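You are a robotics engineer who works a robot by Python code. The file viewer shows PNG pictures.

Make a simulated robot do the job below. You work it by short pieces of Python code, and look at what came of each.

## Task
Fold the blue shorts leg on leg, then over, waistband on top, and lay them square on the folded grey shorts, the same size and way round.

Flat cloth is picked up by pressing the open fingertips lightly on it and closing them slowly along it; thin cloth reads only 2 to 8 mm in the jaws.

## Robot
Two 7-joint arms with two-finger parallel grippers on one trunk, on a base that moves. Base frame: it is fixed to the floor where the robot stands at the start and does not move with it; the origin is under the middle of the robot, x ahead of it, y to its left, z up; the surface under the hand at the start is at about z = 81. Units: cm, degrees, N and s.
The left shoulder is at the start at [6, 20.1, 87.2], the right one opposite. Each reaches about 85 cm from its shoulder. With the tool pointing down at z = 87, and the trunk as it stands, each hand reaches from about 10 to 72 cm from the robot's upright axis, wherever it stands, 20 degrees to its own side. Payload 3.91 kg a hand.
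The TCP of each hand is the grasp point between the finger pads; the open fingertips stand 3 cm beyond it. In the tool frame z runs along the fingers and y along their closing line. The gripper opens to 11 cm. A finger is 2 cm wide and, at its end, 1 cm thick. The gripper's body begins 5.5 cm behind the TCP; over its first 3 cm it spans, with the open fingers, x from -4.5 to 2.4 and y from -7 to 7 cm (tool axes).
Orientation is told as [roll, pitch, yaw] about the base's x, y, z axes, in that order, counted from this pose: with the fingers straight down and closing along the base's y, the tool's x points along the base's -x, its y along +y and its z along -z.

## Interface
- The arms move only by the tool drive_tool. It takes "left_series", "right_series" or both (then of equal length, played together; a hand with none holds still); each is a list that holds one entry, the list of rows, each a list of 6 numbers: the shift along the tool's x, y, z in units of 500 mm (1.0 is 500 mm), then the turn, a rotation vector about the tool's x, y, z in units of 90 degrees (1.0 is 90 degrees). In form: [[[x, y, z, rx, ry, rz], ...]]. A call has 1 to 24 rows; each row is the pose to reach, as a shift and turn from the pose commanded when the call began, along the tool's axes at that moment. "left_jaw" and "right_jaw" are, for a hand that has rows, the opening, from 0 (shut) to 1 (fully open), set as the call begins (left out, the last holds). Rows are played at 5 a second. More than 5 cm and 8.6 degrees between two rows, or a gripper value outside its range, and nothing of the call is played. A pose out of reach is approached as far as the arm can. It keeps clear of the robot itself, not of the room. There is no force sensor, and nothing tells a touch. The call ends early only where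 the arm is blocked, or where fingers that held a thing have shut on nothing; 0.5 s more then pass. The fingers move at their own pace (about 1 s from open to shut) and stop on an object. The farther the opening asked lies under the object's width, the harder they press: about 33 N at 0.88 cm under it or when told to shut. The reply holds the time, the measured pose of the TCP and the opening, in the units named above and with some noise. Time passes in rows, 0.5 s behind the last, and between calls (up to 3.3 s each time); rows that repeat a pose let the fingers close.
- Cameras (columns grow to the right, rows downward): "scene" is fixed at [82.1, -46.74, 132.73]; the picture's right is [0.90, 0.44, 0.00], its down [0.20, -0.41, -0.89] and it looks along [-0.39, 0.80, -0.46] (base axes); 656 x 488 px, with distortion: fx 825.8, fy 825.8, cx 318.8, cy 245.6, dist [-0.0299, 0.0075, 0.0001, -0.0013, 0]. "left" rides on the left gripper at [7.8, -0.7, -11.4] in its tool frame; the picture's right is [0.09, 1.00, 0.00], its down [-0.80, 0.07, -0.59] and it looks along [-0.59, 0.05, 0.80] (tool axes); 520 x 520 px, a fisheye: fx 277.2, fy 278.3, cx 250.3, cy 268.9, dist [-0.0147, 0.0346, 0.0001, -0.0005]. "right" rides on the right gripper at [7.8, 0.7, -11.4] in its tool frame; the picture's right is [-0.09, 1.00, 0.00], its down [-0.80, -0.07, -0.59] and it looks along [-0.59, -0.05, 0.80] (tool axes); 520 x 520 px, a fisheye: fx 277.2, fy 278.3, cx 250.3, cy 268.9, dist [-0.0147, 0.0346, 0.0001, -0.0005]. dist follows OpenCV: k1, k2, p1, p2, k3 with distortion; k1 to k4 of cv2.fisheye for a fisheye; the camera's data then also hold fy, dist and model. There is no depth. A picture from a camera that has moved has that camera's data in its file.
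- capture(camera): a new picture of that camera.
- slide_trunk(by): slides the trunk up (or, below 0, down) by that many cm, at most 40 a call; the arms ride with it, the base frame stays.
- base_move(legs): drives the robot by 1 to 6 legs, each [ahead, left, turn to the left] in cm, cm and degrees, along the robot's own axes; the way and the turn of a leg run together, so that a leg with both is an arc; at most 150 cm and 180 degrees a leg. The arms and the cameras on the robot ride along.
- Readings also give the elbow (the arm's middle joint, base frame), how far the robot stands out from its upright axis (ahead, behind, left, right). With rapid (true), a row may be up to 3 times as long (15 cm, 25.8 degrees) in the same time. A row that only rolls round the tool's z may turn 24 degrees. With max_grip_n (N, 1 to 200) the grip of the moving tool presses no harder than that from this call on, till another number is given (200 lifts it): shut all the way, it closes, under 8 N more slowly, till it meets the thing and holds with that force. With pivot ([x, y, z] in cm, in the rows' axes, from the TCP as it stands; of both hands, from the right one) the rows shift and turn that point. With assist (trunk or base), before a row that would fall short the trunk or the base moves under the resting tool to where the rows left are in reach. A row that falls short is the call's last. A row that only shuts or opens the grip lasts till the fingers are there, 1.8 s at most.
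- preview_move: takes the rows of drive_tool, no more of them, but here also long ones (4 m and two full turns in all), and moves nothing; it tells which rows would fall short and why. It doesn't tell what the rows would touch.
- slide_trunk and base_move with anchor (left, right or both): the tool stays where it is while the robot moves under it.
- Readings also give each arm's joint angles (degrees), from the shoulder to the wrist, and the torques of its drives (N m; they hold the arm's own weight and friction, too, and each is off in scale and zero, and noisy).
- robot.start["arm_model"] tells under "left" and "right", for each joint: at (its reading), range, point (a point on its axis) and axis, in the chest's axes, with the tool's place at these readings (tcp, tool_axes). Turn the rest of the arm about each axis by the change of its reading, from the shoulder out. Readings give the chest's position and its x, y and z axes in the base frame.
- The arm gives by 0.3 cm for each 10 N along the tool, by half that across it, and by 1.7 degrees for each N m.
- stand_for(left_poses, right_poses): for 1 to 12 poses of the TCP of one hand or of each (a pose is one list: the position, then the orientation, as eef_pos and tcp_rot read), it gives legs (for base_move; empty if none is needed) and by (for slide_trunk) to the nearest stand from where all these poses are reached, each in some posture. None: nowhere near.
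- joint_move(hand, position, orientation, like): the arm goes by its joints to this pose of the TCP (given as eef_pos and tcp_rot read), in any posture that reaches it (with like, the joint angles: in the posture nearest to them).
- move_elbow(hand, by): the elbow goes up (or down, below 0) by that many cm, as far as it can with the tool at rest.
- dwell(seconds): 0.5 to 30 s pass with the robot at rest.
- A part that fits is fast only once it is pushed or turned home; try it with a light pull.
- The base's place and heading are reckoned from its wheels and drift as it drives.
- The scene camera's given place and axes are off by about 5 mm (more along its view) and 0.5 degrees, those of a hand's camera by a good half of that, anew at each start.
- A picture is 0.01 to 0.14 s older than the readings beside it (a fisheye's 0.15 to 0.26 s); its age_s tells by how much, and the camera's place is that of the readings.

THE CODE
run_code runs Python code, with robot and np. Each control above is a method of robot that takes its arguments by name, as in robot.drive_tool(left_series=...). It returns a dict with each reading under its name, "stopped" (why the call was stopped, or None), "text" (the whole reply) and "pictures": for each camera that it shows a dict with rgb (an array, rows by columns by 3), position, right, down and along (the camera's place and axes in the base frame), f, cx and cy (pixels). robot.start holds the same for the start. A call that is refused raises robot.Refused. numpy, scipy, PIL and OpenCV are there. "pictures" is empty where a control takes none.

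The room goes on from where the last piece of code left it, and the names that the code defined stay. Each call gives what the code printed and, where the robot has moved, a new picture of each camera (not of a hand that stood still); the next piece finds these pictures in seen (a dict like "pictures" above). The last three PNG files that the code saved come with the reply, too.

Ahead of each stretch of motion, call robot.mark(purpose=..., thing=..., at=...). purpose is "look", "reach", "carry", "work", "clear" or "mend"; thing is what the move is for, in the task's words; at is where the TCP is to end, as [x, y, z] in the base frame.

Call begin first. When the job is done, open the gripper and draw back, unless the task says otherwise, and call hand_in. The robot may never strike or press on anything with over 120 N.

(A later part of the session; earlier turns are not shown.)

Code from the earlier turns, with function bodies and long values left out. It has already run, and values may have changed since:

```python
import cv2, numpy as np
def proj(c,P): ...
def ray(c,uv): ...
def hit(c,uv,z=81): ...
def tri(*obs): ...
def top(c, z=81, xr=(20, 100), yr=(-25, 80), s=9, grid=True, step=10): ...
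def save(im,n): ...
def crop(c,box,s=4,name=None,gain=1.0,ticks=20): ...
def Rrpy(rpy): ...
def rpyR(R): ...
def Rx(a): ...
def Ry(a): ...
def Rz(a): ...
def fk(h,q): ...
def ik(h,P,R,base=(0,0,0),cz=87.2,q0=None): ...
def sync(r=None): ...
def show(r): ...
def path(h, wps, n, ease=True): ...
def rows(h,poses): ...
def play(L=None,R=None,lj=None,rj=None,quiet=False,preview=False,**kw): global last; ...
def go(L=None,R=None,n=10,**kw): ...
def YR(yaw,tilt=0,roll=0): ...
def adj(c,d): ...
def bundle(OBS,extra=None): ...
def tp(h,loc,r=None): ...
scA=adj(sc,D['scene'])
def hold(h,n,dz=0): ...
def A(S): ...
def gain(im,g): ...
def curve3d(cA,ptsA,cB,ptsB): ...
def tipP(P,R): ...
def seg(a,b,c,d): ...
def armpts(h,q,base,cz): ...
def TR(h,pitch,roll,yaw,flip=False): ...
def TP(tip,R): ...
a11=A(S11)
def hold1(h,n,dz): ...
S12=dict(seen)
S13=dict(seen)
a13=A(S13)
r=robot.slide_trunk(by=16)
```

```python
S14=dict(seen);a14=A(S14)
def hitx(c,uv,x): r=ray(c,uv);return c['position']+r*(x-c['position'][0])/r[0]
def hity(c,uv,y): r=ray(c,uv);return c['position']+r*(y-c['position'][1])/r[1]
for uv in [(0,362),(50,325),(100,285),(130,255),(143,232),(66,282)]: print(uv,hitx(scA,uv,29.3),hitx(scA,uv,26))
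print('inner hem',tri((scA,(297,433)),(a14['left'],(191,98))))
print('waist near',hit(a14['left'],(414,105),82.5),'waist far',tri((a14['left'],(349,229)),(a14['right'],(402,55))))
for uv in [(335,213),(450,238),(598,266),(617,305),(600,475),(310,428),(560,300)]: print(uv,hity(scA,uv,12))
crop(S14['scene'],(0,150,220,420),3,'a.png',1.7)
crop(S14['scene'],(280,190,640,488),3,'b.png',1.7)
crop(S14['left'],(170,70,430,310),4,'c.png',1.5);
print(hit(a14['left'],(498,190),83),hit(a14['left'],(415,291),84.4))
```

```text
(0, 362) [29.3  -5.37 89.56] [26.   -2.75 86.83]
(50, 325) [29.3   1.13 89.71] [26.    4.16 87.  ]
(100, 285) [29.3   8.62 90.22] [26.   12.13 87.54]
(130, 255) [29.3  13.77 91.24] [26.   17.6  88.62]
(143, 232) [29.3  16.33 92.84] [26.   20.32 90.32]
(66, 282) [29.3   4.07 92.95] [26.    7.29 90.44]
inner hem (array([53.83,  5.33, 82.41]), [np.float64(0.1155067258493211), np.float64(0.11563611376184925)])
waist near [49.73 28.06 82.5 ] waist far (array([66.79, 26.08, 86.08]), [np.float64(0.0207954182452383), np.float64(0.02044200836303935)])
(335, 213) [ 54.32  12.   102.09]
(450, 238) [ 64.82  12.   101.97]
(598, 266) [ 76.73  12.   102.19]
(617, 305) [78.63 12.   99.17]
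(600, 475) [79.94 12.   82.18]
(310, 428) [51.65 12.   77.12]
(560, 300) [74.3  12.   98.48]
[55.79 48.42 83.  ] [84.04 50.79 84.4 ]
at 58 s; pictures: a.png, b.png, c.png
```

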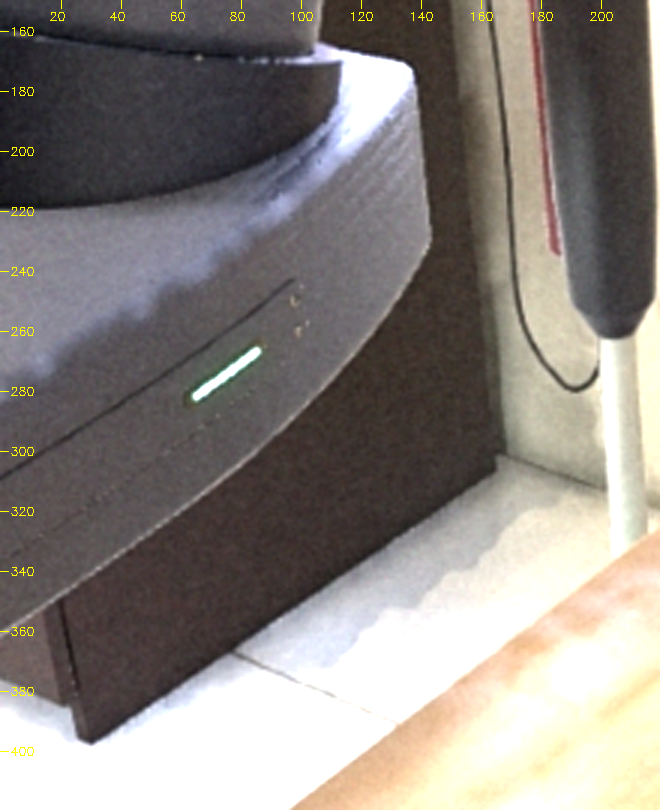

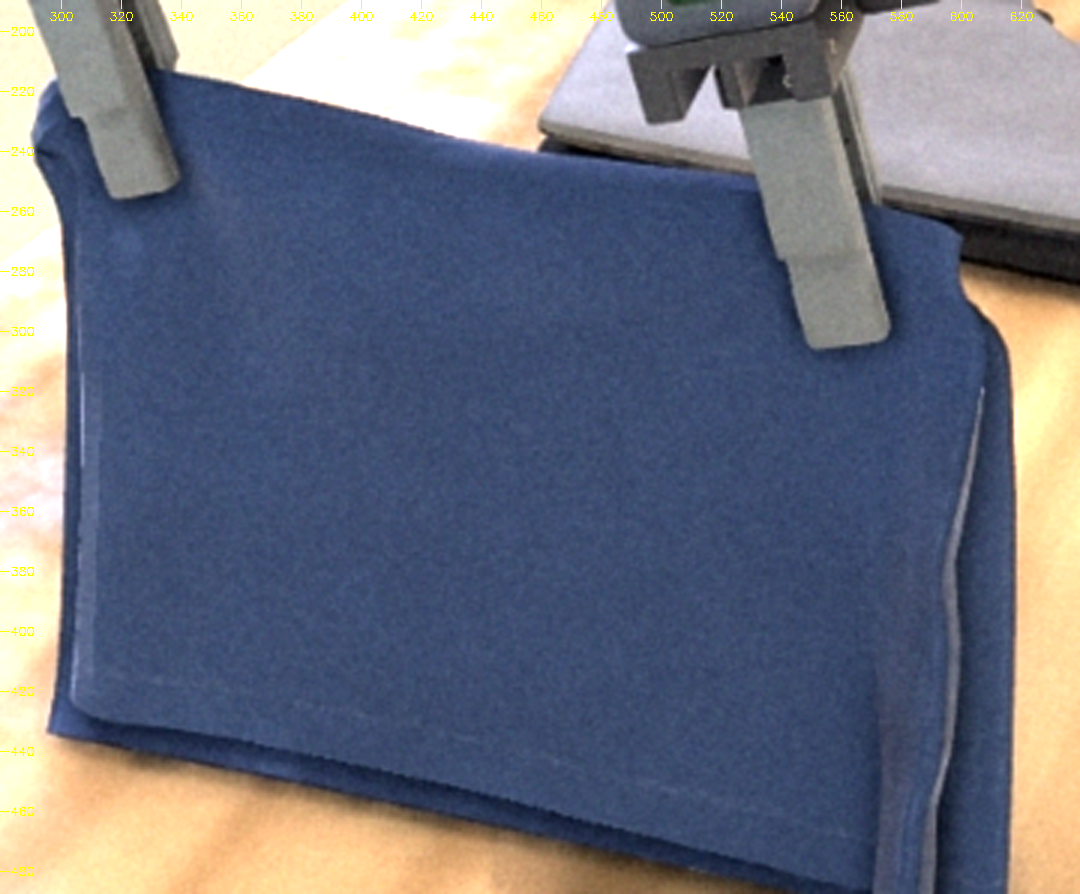

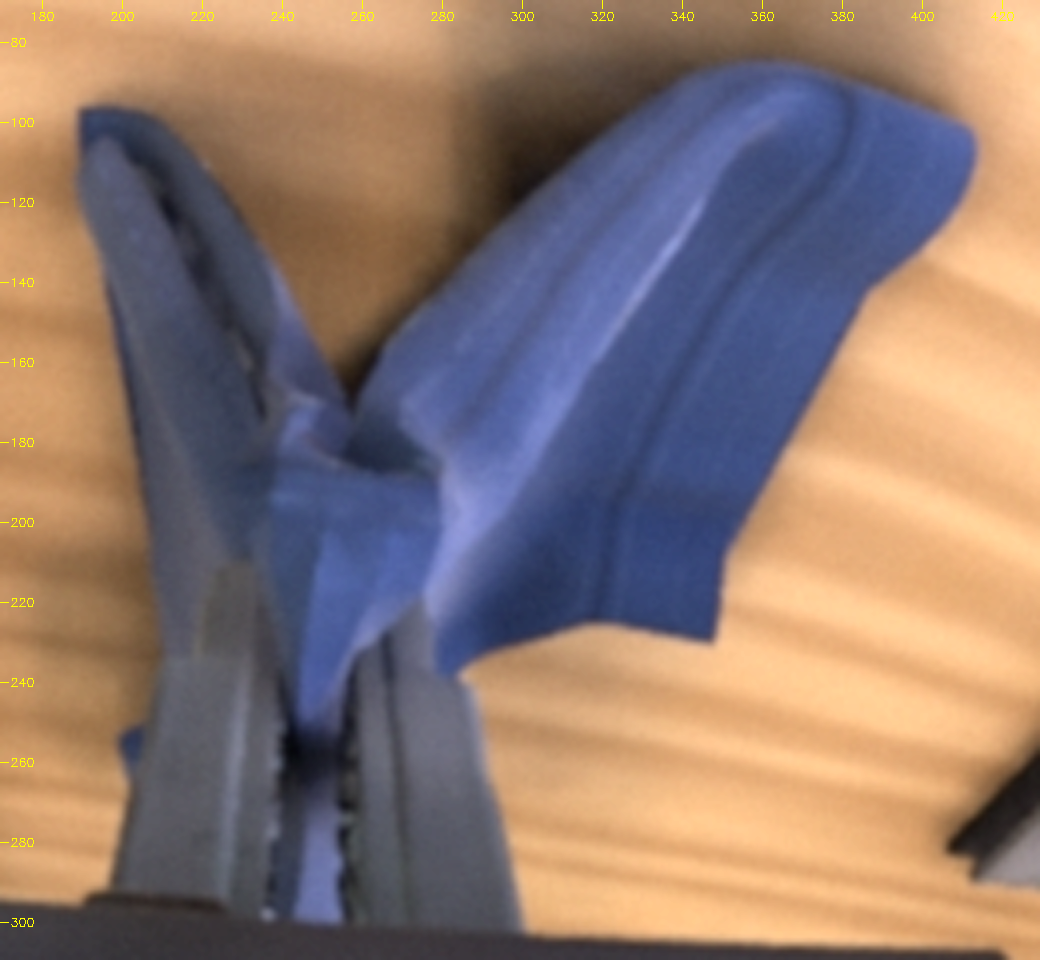

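```python
robot.mark(purpose='carry',thing='blue shorts, doubled over: onto the folded grey shorts',at=[79,50.5,88])
def pair(c,yaw,roll,pitch=21):
    # c: fingertip place of the left hand; right hand 20.4 cm further along the fold line
    R=TR('x',pitch,roll,yaw);c=np.array(c,float)
    return TP(c,R),TP(c+Rz(yaw)@np.array([20.42,0,0]),R)
def gop(ws,n,**kw):
    ps=[pair(*w) for w in ws];return go([p[0] for p in ps],[p[1] for p in ps],n=n,**kw)
ws=[((53.5,16,105.5),2.3,6),((51,23,111),1,18)]
gop(ws,12,preview=True)
r=gop(ws,12)
```

```text
every row is in reach
left pos [49.96, 22.18, 113.65] cmd [ 49.94  22.12 113.66] rot [19.4, -19.7, -5.7] w 0.73 q [-28.5, 3.0, -6.5, 121.3, -50.8, 59.9, 44.1] tq [-1.86, -2.14, 1.14, -8.77, -0.56, 0.08, -0.05] elb [18.6, 30.9, 145.2]
right pos [70.31, 22.36, 113.83] cmd [ 70.36  22.47 113.66] rot [19.6, -20.0, -5.9] w 1.38 q [-45.2, 66.7, -11.7, 38.7, -4.5, 60.0, 42.4] tq [-5.82, -19.72, 0.39, -8.29, -0.07, -0.71, 0.02] elb [38.9, -4.0, 133.3]
stopped None base [11.18, -0.05, 0.4] chest [11.25, 0.1, 113.16] t 61.9
at 62 s; pictures: scene, right, left
```

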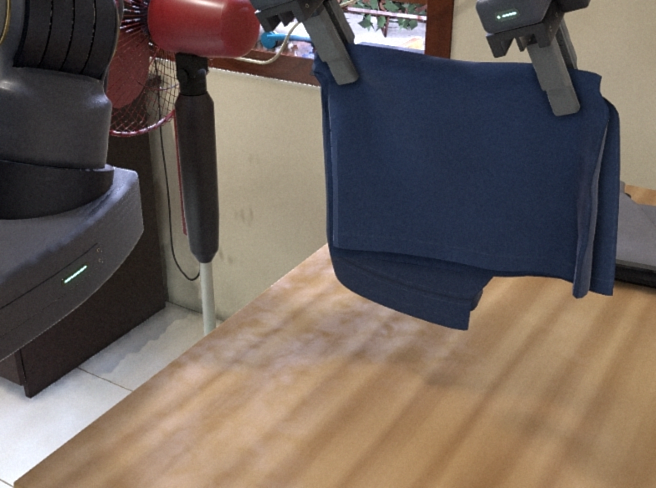

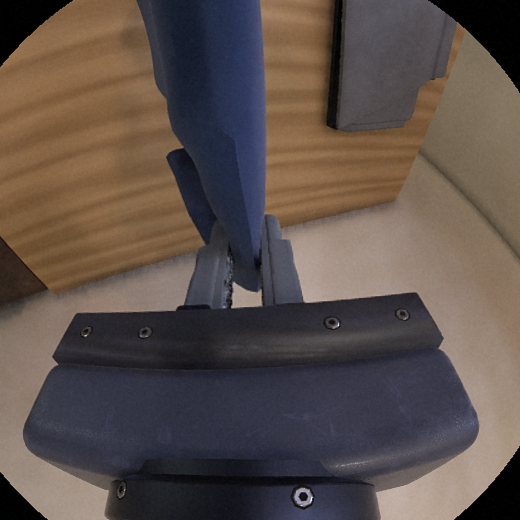

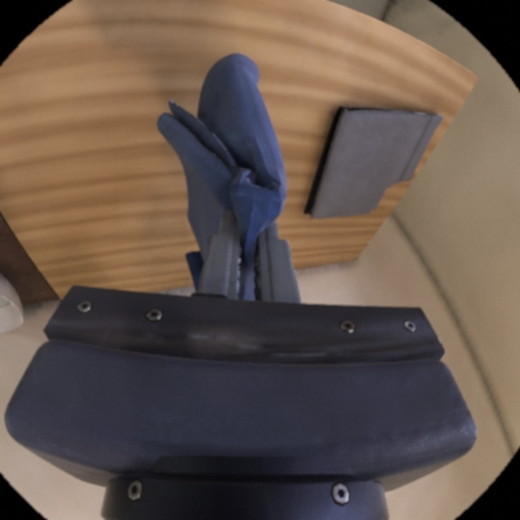

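```python
S15=dict(seen);a15=A(S15)
save(gain(np.hstack([top(a15[k],z=84.2,xr=(48,92),yr=(42,86),s=11,step=5) for k in ['right','left']]),1.5),'a.png')
crop(S15['left'],(290,90,460,230),6,'b.png',1.5,10)
crop(S15['scene'],(300,30,640,340),3,'c.png',1.6)
for uv in [(340,283),(390,307),(467,330),(336,246),(578,297),(612,295)]: print(uv,hity(scA,uv,24),hity(scA,uv,22))
```

```text
(340, 283) [49.4  24.   87.51] [50.31 22.   88.78]
(390, 307) [55.34 24.   86.02] [56.08 22.   87.34]
(467, 330) [63.95 24.   85.54] [64.46 22.   86.87]
(336, 246) [48.88 24.   91.96] [49.81 22.   93.11]
(578, 297) [74.37 24.   92.26] [74.58 22.   93.4 ]
(612, 295) [77.36 24.   93.26] [77.49 22.   94.38]
at 62 s; pictures: a.png, b.png, c.png
```

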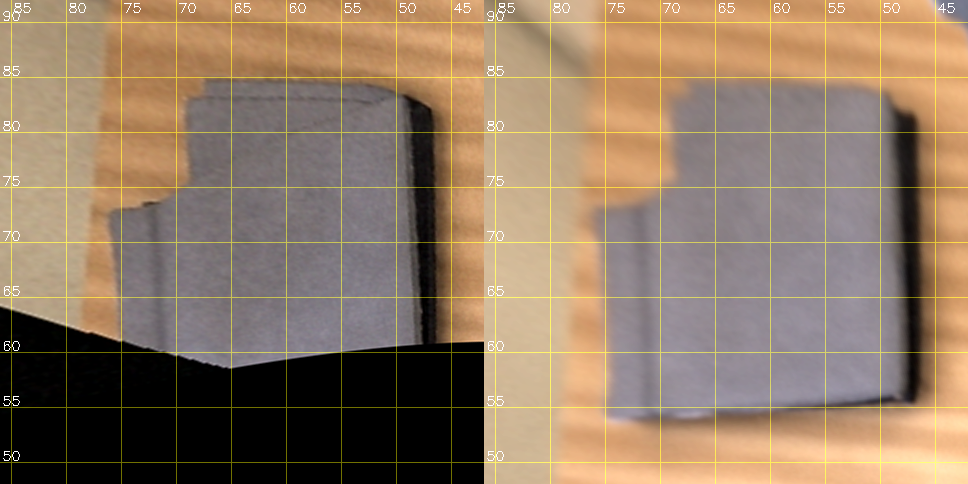

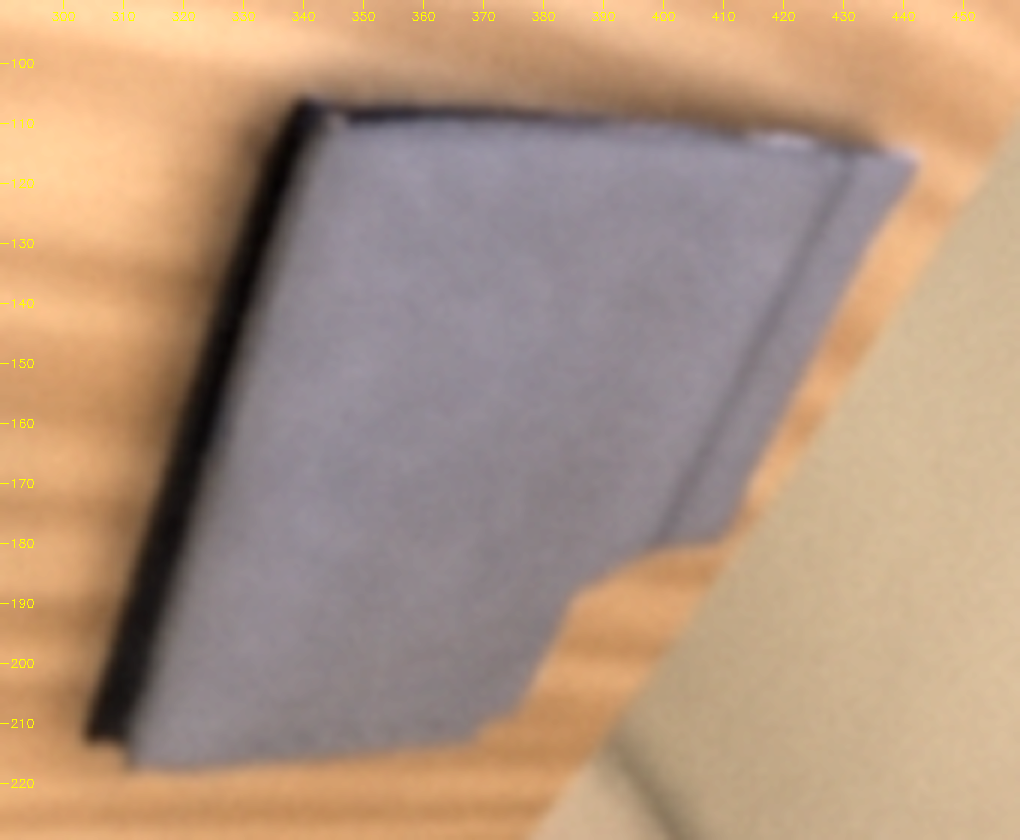

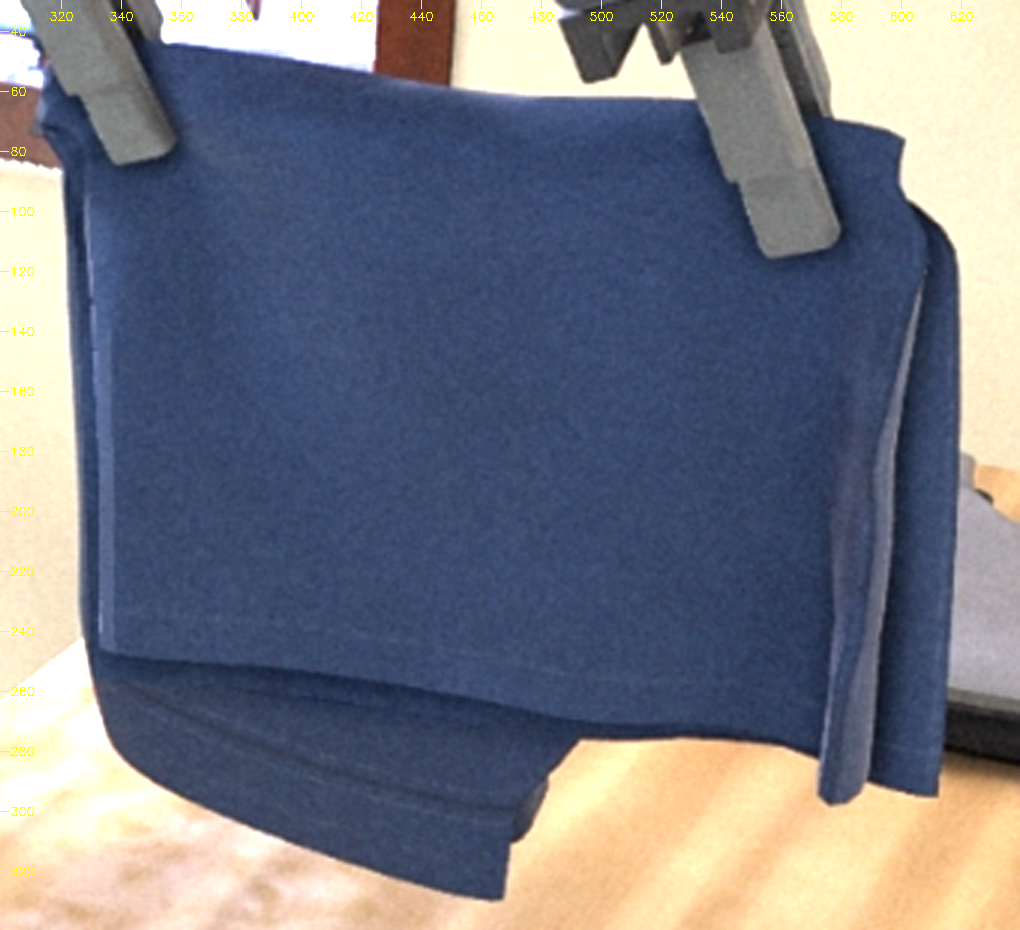

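```python
r=robot.base_move(legs=[[13.3,22.1,12.6]]);last=r;sync();show(r);print(r['text'])
```

```text
left pos [55.16, 53.6, 113.66] cmd [ 55.16  53.6  113.66] rot [19.0, -19.9, 7.0] w 0.7 q [-28.4, 2.7, -6.6, 121.4, -50.5, 59.6, 44.0] tq [-2.12, -2.34, 1.4, -8.62, -0.45, 0.14, -0.03] elb [22.5, 55.31, 145.2]
right pos [75.04, 58.22, 113.78] cmd [ 75.04  58.22 113.78] rot [19.6, -19.9, 6.7] w 1.38 q [-45.2, 66.8, -11.7, 38.7, -4.5, 60.1, 42.5] tq [-5.66, -20.47, 0.13, -7.65, -0.08, -0.91, 0.05] elb [50.2, 25.6, 133.2]
stopped None base [22.37, 23.59, 12.5] chest [22.26, 23.6, 113.15] t 65.2
time: 65.2
left_eef_pos: [55.16, 53.6, 113.66]
left_tcp_rot: [19.0, -19.9, 7.0]
left_gripper_width: 0.7
left_joint angles: [-28.4, 2.7, -6.6, 121.4, -50.5, 59.6, 44.0]
left_joint torques: [-2.12, -2.34, 1.4, -8.62, -0.45, 0.14, -0.03]
left_elbow: [22.5, 55.31, 145.2]
right_eef_pos: [75.04, 58.22, 113.78]
right_tcp_rot: [19.6, -19.9, 6.7]
right_gripper_width: 1.38
right_joint angles: [-45.2, 66.8, -11.7, 38.7, -4.5, 60.1, 42.5]
right_joint torques: [-5.66, -20.47, 0.13, -7.65, -0.08, -0.91, 0.05]
right_elbow: [50.2, 25.6, 133.2]
trunk travel left (down, up): [-57.6, 1.4]
robot x, y, heading: [22.37, 23.59, 12.5]
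stands out: [62.0, 29.0, 38.0, 30.0]
chest position: [22.26, 23.6, 113.15]
chest axes: [[0.9757, 0.219, -0.0021], [-0.219, 0.9757, -0.0014], [0.0017, 0.0019, 1.0]]
at 65 s; pictures: scene, right, left
```

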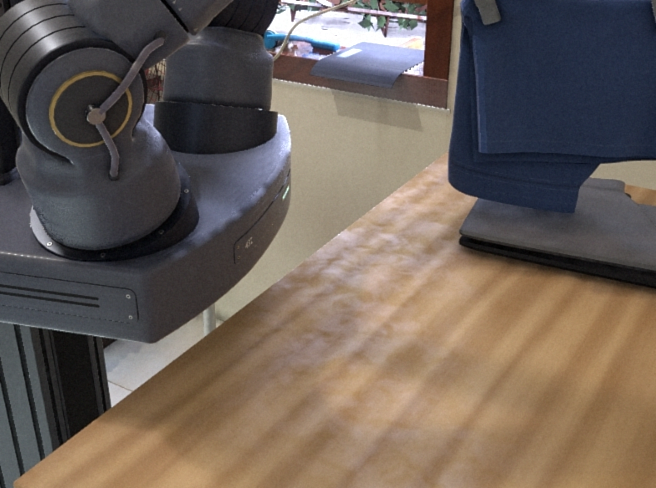

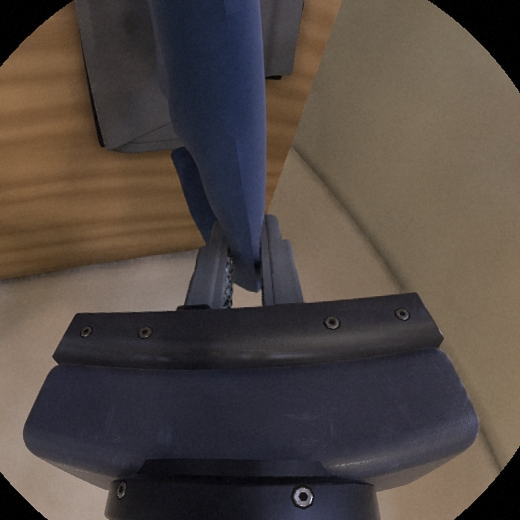

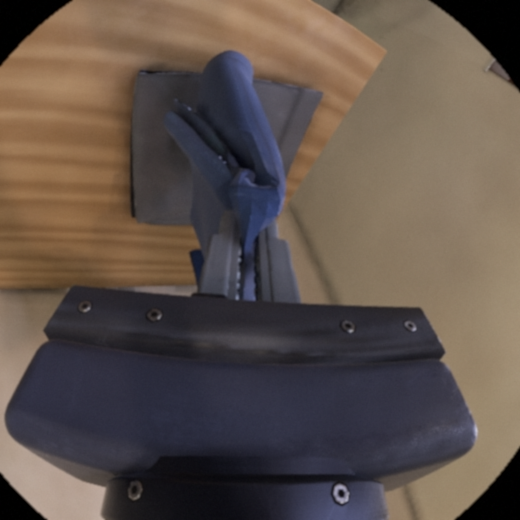

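```python
S16=dict(seen);a16=A(S16)
save(gain(np.hstack([top(a16[k],z=84.3,xr=(48,92),yr=(42,86),s=11,step=5) for k in ['right','left']]),1.7),'a.png')
crop(S16['left'],(120,35,340,240),5,'b.png',1.6,10)
print('near fold',hit(a16['left'],(139,71),84.5),'near waist',hit(a16['left'],(323,92),84.2),'far fold',hit(a16['left'],(134,218),84.3),hit(a16['right'],(104,146),84.3),'far waist',hit(a16['right'],(292,72),84.2))
print('waist near hang',tri((a16['left'],(228,52)),(scA,(452,186))))
print('waist far hang',hity(scA,(574,212),58))
print('inner hem',tri((a16['left'],(166,116)),(scA,(480,151))))
print(tp('left',(0,0,3)),tp('right',(0,0,3)))
base=last['robot x, y, heading'];qL=np.array(last['left_joint angles']);qR=np.array(last['right_joint angles'])
for w in [((57,66,111),7,40),((57.3,74.5,110),2,65),((57.3,75.5,109),2,70),((57.3,76.5,108),2,72),((57.6,72,103),2,68),((58.5,62,94),2,62),((59.8,51.5,86.5),2,58)]:
    (PL,RL_),(PR,RR_)=pair(*w)
    qL,e1=ik('left',PL,RL_,base,113.15,qL);qR,e2=ik('right',PR,RR_,base,113.15,qR)
    l=armpts('left',qL,base,113.15);r_=armpts('right',qR,base,113.15)
    dm=min(seg(l[i],l[i+1],r_[j],r_[j+1]) for i in range(3) for j in range(3))
    print(w,qL.round(),round(e1,2),qR.round(),round(e2,2),'gap',round(dm,1),'elb',l[1].round(),r_[1].round())
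```

```text
near fold [55.71 47.8  84.5 ] near waist [53.75 74.39 84.2 ] far fold [82.29 48.39 84.3 ] [82.35 48.61 84.3 ] far waist [72.5 75.5 84.2]
waist near hang (array([51.35, 57.79, 86.26]), [np.float64(0.031058601932147194), np.float64(0.030699354490433726)])
waist far hang [68.46 58.   85.6 ]
inner hem (array([56.88, 50.87, 94.96]), [np.float64(0.22778869561180307), np.float64(0.22775253588915395)])
[ 56.    54.69 110.99] [ 75.88  59.33 111.12]
((57, 66, 111), 7, 40) [-22.   6. -14. 123. -76.  57.  40.] 0.0 [-42.  77.  -6.  26.   3.  47.  50.] 0.0 gap 14.9 elb [ 25.  55. 145.] [ 52.  28. 128.]
((57.3, 74.5, 110), 2, 65) [ -14.   17.  -20.  129. -115.   61.   59.] 0.0 [-38.  83.   8.  30.   9.  17.  45.] 0.0 gap 17.3 elb [ 31.  55. 144.] [ 54.  29. 124.]
((57.3, 75.5, 109), 2, 70) [ -12.   22.  -21.  129. -121.   65.   66.] 0.0 [-36.  86.  17.  30.  10.  11.  38.] 0.0 gap 17.7 elb [ 34.  55. 144.] [ 55.  28. 122.]
((57.3, 76.5, 108), 2, 72) [ -10.   25.  -22.  129. -125.   66.   70.] 0.0 [-35.  90.  21.  26.  10.  11.  35.] 0.0 gap 17.7 elb [ 36.  55. 143.] [ 55.  29. 120.]
((57.6, 72, 103), 2, 68) [ -12.   34.  -18.  131. -120.   70.   79.] 0.0 [-27.  85.  25.  44.   6.   3.  30.] 0.0 gap 18.7 elb [ 41.  54. 141.] [ 59.  25. 121.]
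((58.5, 62, 94), 2, 62) [ -17.   54.   -8.  128. -109.   75.   93.] 0.0 [-11.  83.  30.  65.  -3.  -6.  24.] 0.0 gap 19.1 elb [ 49.  49. 135.] [ 64.  17. 119.]
((59.8, 51.5, 86.5), 2, 58) [-24.  72.   1. 117. -98.  79.  99.] 0.0 [  6.  84.  34.  76. -13.  -8.  19.] 0.0 gap 19.1 elb [ 54.  43. 128.] [ 66.   8. 115.]
at 65 s; pictures: a.png, b.png
```

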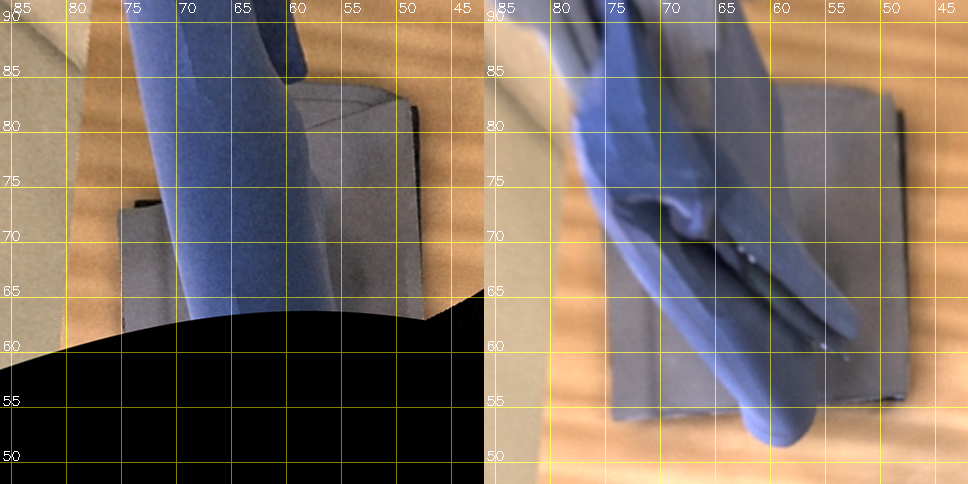

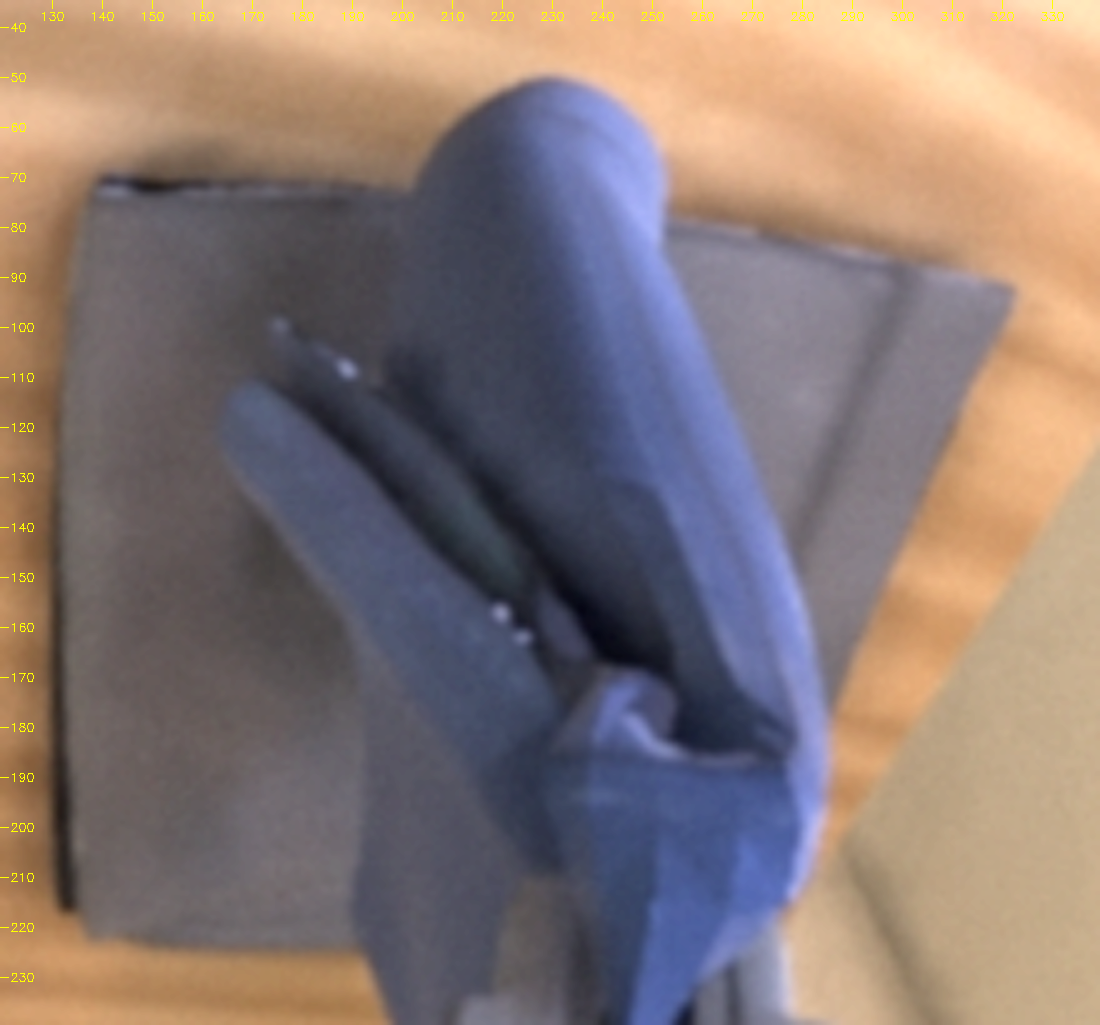

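```python
ws=[((57.2,65.5,111.3),7.5,44),((58.2,74.5,110),2.5,70)]
gop(ws,18,preview=True)
```

```text
every row is in reach
at 69 s; pictures: scene
```

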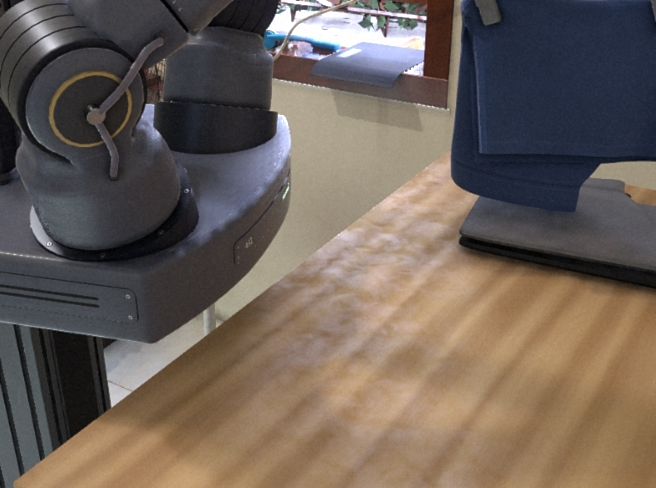

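```python
r=gop(ws,18)
```

```text
left pos [57.27, 71.8, 110.94] cmd [ 57.24  71.82 110.96] rot [71.3, -7.1, -17.4] w 0.7 q [-15.9, 21.7, -21.0, 127.7, -116.8, 65.8, 62.9] tq [-2.97, -4.91, 0.11, -6.34, -0.73, 1.1, -0.06] elb [33.6, 54.3, 143.8]
right pos [77.55, 72.71, 110.95] cmd [ 77.64  72.71 110.96] rot [71.3, -6.9, -17.4] w 1.3 q [-34.5, 84.1, 16.2, 31.5, 13.4, 12.6, 34.6] tq [-5.71, -22.98, 2.97, -7.3, 0.24, -1.14, 0.0] elb [55.7, 27.4, 123.0]
stopped None base [22.37, 23.57, 12.5] chest [22.28, 23.59, 113.16] t 74.4
at 75 s; pictures: scene, right, left
```

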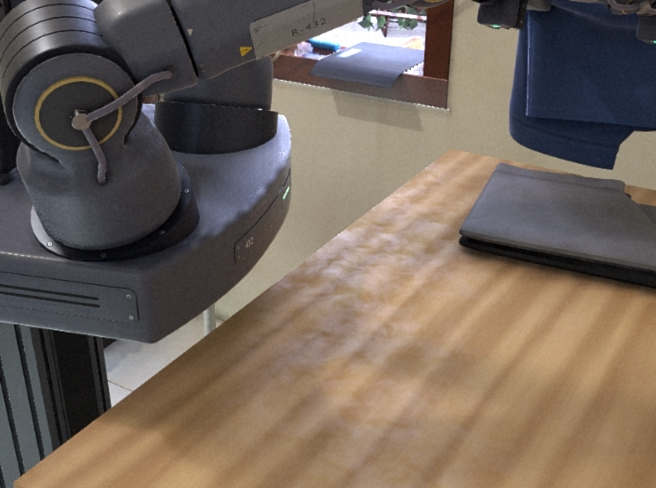

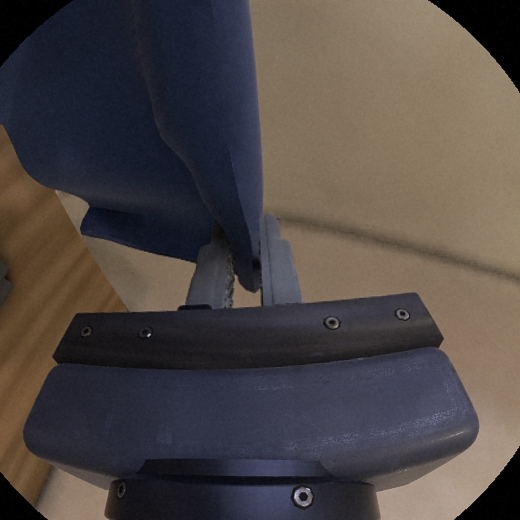

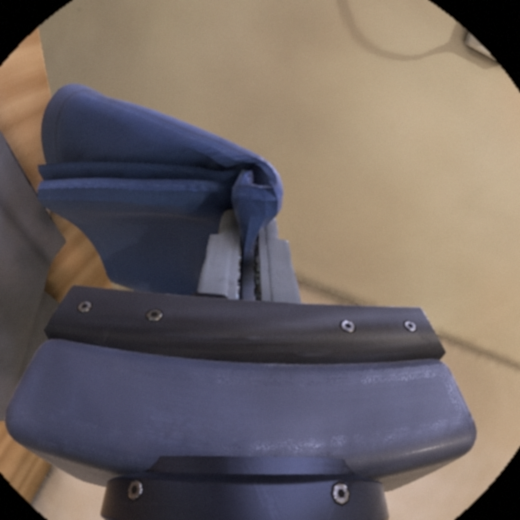

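```python
S17=dict(seen);a17=A(S17)
crop(S17['scene'],(470,0,656,220),5,'a.png',1.6,10)
crop(S17['left'],(0,60,300,320),4,'b.png',1.6,20)
print('waist near',tri((a17['left'],(62,88)),(scA,(512,138))))
print('inner hem outer leg',tri((a17['left'],(37,190)),(scA,(527,116))))
print('inner hem inner leg',tri((a17['left'],(38,167)),(scA,(524,115))))
print('waist far',tri((a17['right'],(0,122)),(scA,(613,169))))
for y in (74,77,80): print(y,hity(scA,(613,169),y),hity(scA,(620,145),y))
for uv in [(80,232),(92,207)]: print(hitx(a17['right'],uv,85),hitx(a17['right'],uv,83))
```

```text
waist near (array([54.15, 81.3 , 86.26]), [np.float64(0.2073774353413971), np.float64(0.20733267657152912)])
inner hem outer leg (array([58.09, 71.31, 93.6 ]), [np.float64(0.1107118830911468), np.float64(0.11065680423510227)])
inner hem inner leg (array([57.13, 72.64, 93.05]), [np.float64(0.16604209206947582), np.float64(0.1660010972862982)])
waist far (array([70.65, 77.52, 85.04]), [np.float64(0.09111457299411428), np.float64(0.0910474164550422)])
74 [71.06 74.   86.41] [71.46 74.   90.27]
77 [70.79 77.   85.26] [71.2  77.   89.21]
80 [70.52 80.   84.11] [70.94 80.   88.16]
[85.   76.72 88.62] [83.   75.47 91.38]
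[85.   80.62 87.32] [83.   78.95 90.22]
at 75 s; pictures: a.png, b.png
```

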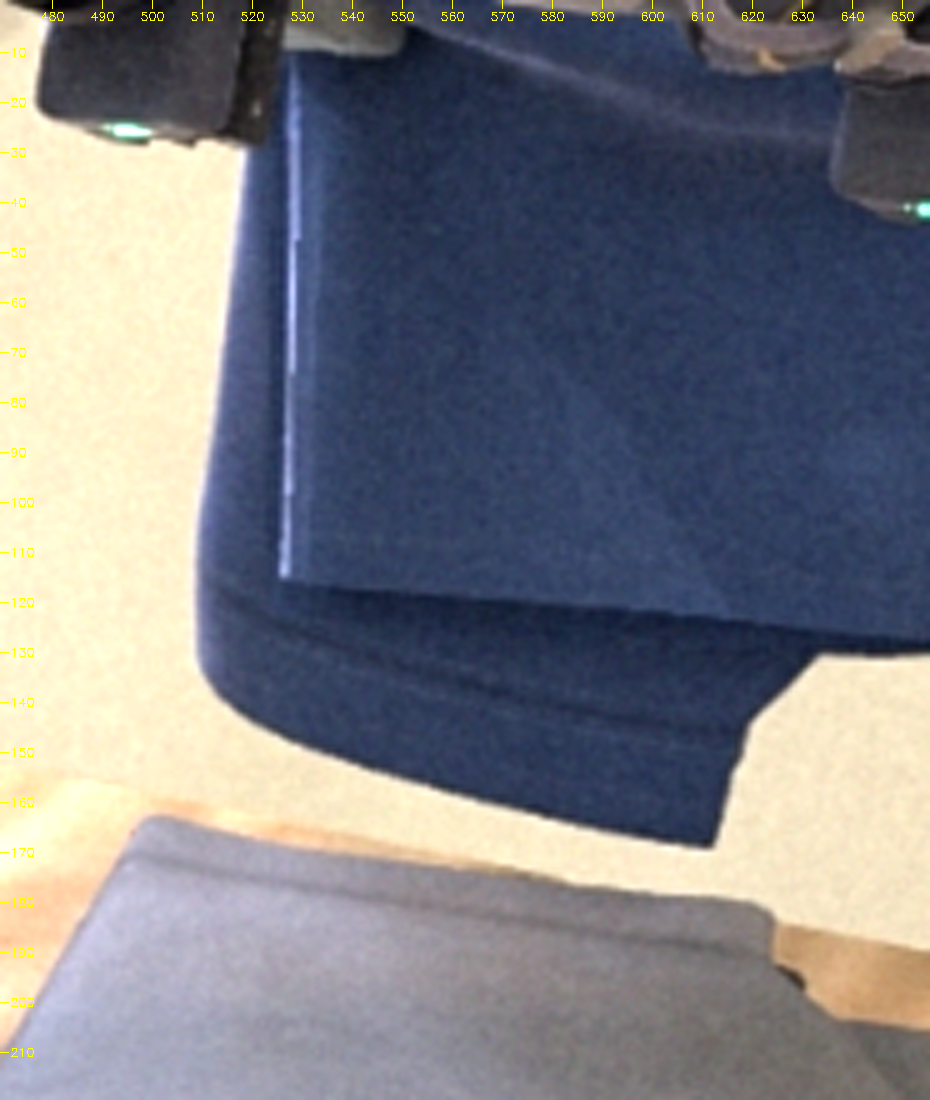

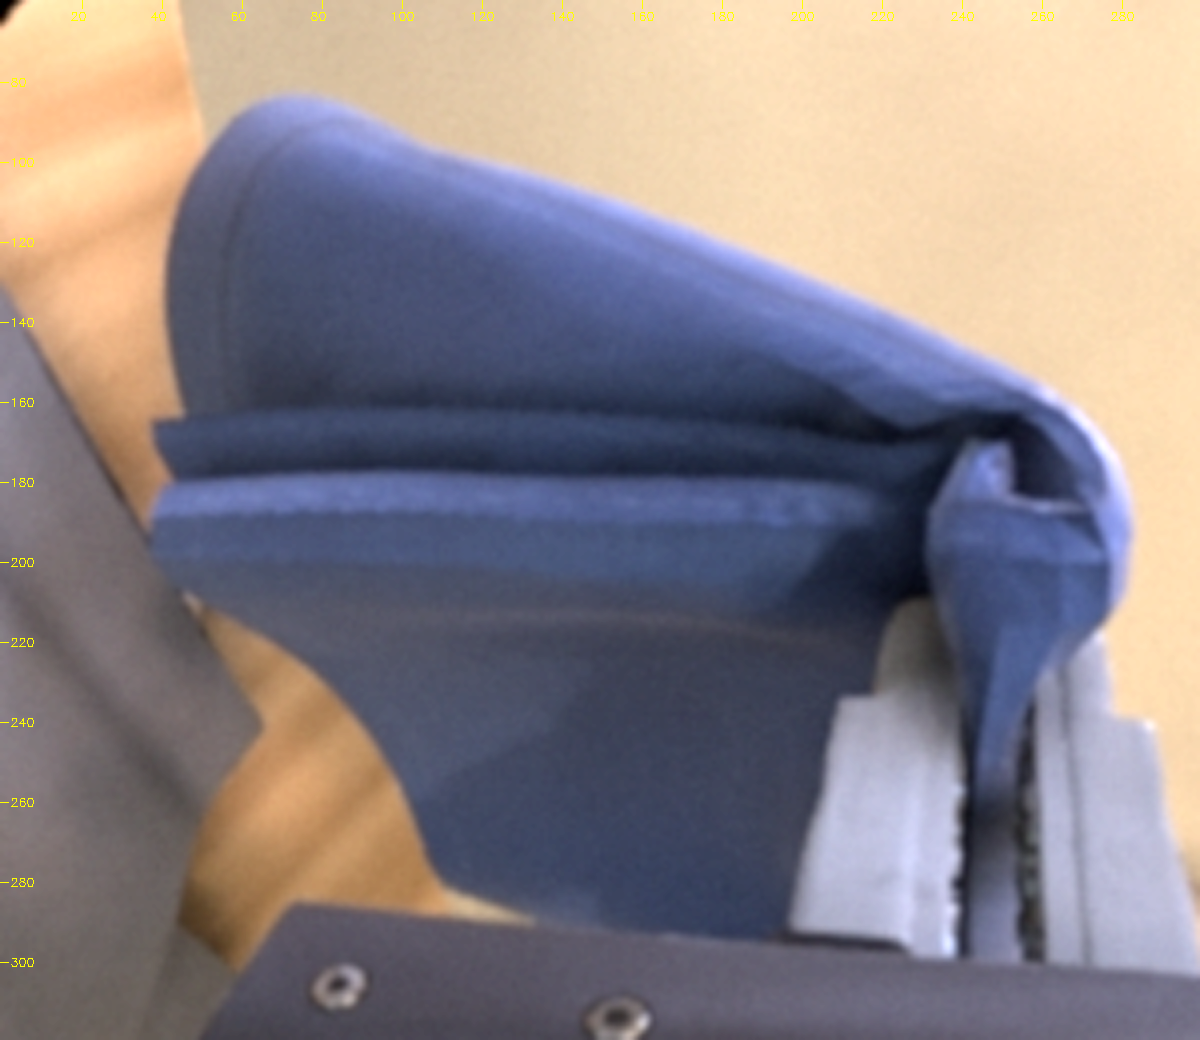

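```python
ws=[((58.2,74.7,107),2.5,70),((58.3,74.2,104),2.4,69),((58.4,72.9,101.4),2.3,68),((58.6,68.8,99.6),2.3,66),((58.8,65.5,97.2),2.2,65)]
gop(ws,16,preview=True)
r=gop(ws,16)
```

```text
every row is in reach
left pos [57.84, 62.83, 98.44] cmd [57.82 62.92 98.38] rot [66.4, -8.5, -16.9] w 0.7 q [-17.3, 47.6, -12.8, 128.7, -111.4, 73.5, 87.9] tq [-3.76, -7.26, -0.05, -1.47, -0.1, 1.06, -0.06] elb [46.6, 50.4, 137.1]
right pos [78.14, 63.67, 98.41] cmd [78.23 63.71 98.38] rot [66.5, -8.5, -16.9] w 1.3 q [-14.8, 84.0, 32.6, 58.1, 6.1, -2.7, 17.0] tq [-5.93, -19.58, 5.55, -4.72, -0.11, -0.59, -0.07] elb [62.5, 18.8, 119.49]
stopped None base [22.37, 23.57, 12.5] chest [22.32, 23.52, 113.16] t 79.3
at 79 s; pictures: scene, right, left
```

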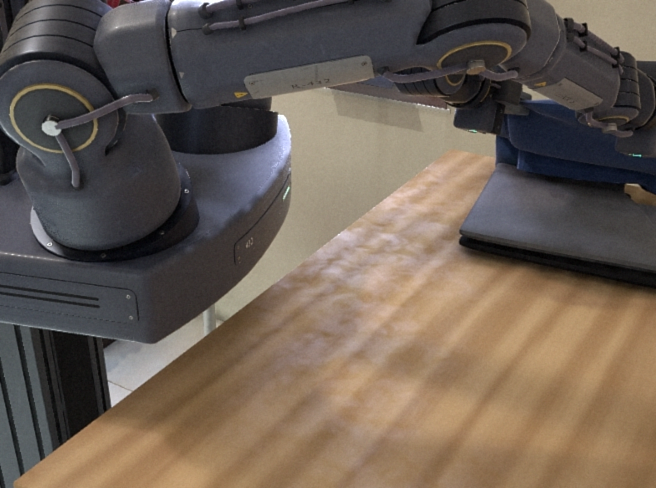

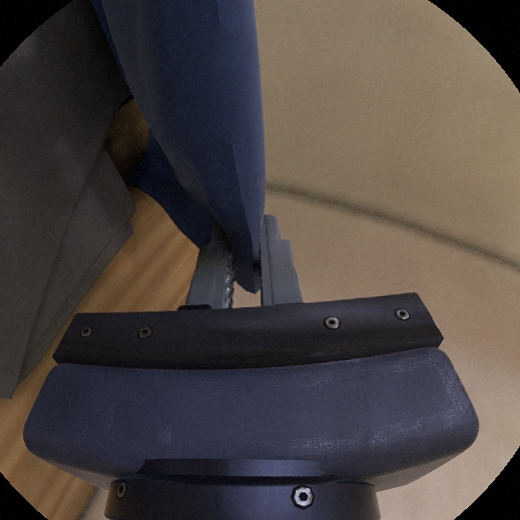

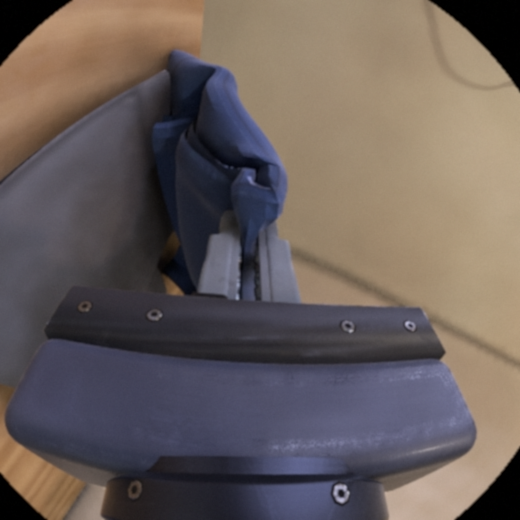

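```python
S18=dict(seen);a18=A(S18)
crop(S18['scene'],(470,90,656,230),6,'a.png',1.9,10)
crop(S18['left'],(120,35,310,305),4,'b.png',1.9,20)
crop(S18['right'],(60,60,280,280),4,'c.png',2.4,20)
print(hit(a18['left'],(153,125),84.7),hit(a18['left'],(172,52),82.5),hit(a18['right'],(128,183),82),hit(scA,(517,167),84.7),hit(scA,(620,183),84.7))
```

```text
[58.05 71.46 84.7 ] [52.8  77.18 82.5 ] [81.62 70.56 82.  ] [57.08 72.76 84.7 ] [72.44 73.26 84.7 ]
at 79 s; pictures: a.png, b.png, c.png
```

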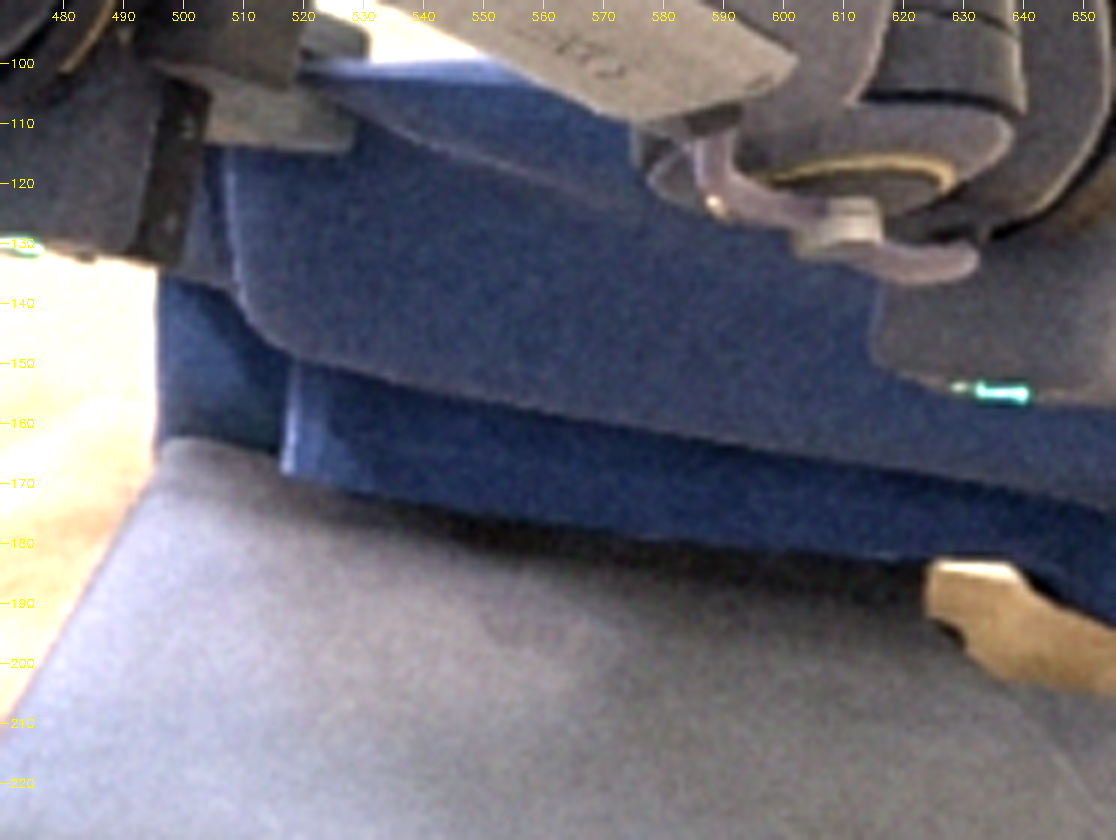

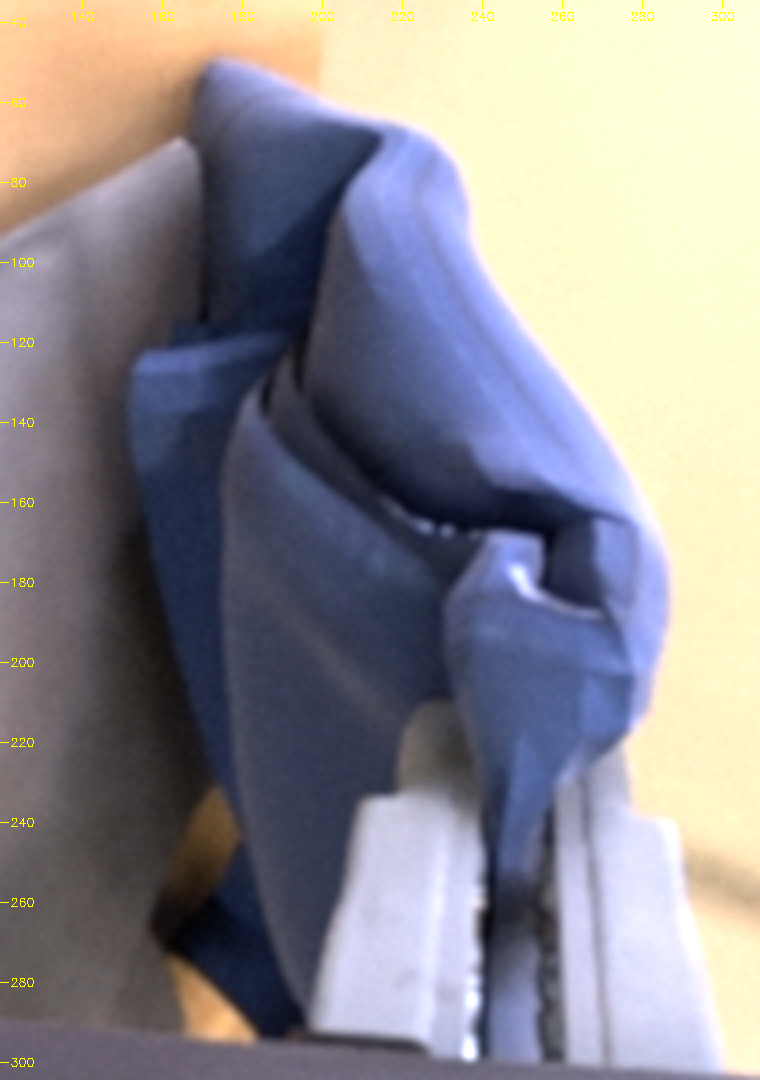

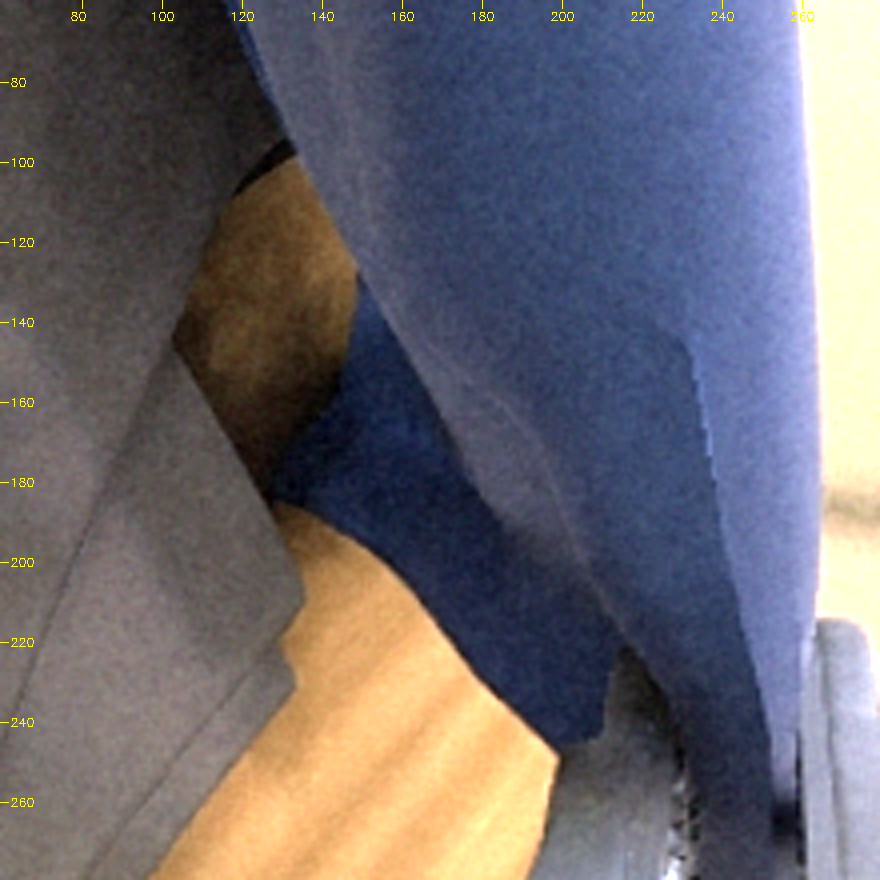

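```python
ws=[((59.1,60.5,95.4),2.2,64),((59.4,56,92.3),2.2,62),((59.6,52.4,88.8),2.2,60)]
gop(ws,13,preview=True)
r=gop(ws,13)
```

```text
every row is in reach
left pos [58.59, 49.9, 90.15] cmd [58.62 49.94 90.2 ] rot [61.9, -10.2, -16.0] w 0.7 q [-26.3, 68.4, -1.4, 118.7, -96.1, 78.8, 97.7] tq [-3.7, -8.41, 0.35, -0.33, 0.01, 0.92, -0.04] elb [52.9, 41.9, 129.6]
right pos [79.01, 50.69, 90.16] cmd [79.02 50.72 90.2 ] rot [61.6, -10.4, -16.1] w 1.27 q [6.3, 83.2, 37.5, 77.2, -4.6, -7.8, 9.7] tq [-6.52, -17.27, 5.97, -2.04, -0.16, -0.58, 0.04] elb [65.9, 7.6, 115.7]
stopped None base [22.37, 23.57, 12.5] chest [22.35, 23.44, 113.16] t 83.2
at 83 s; pictures: scene, right, left
```

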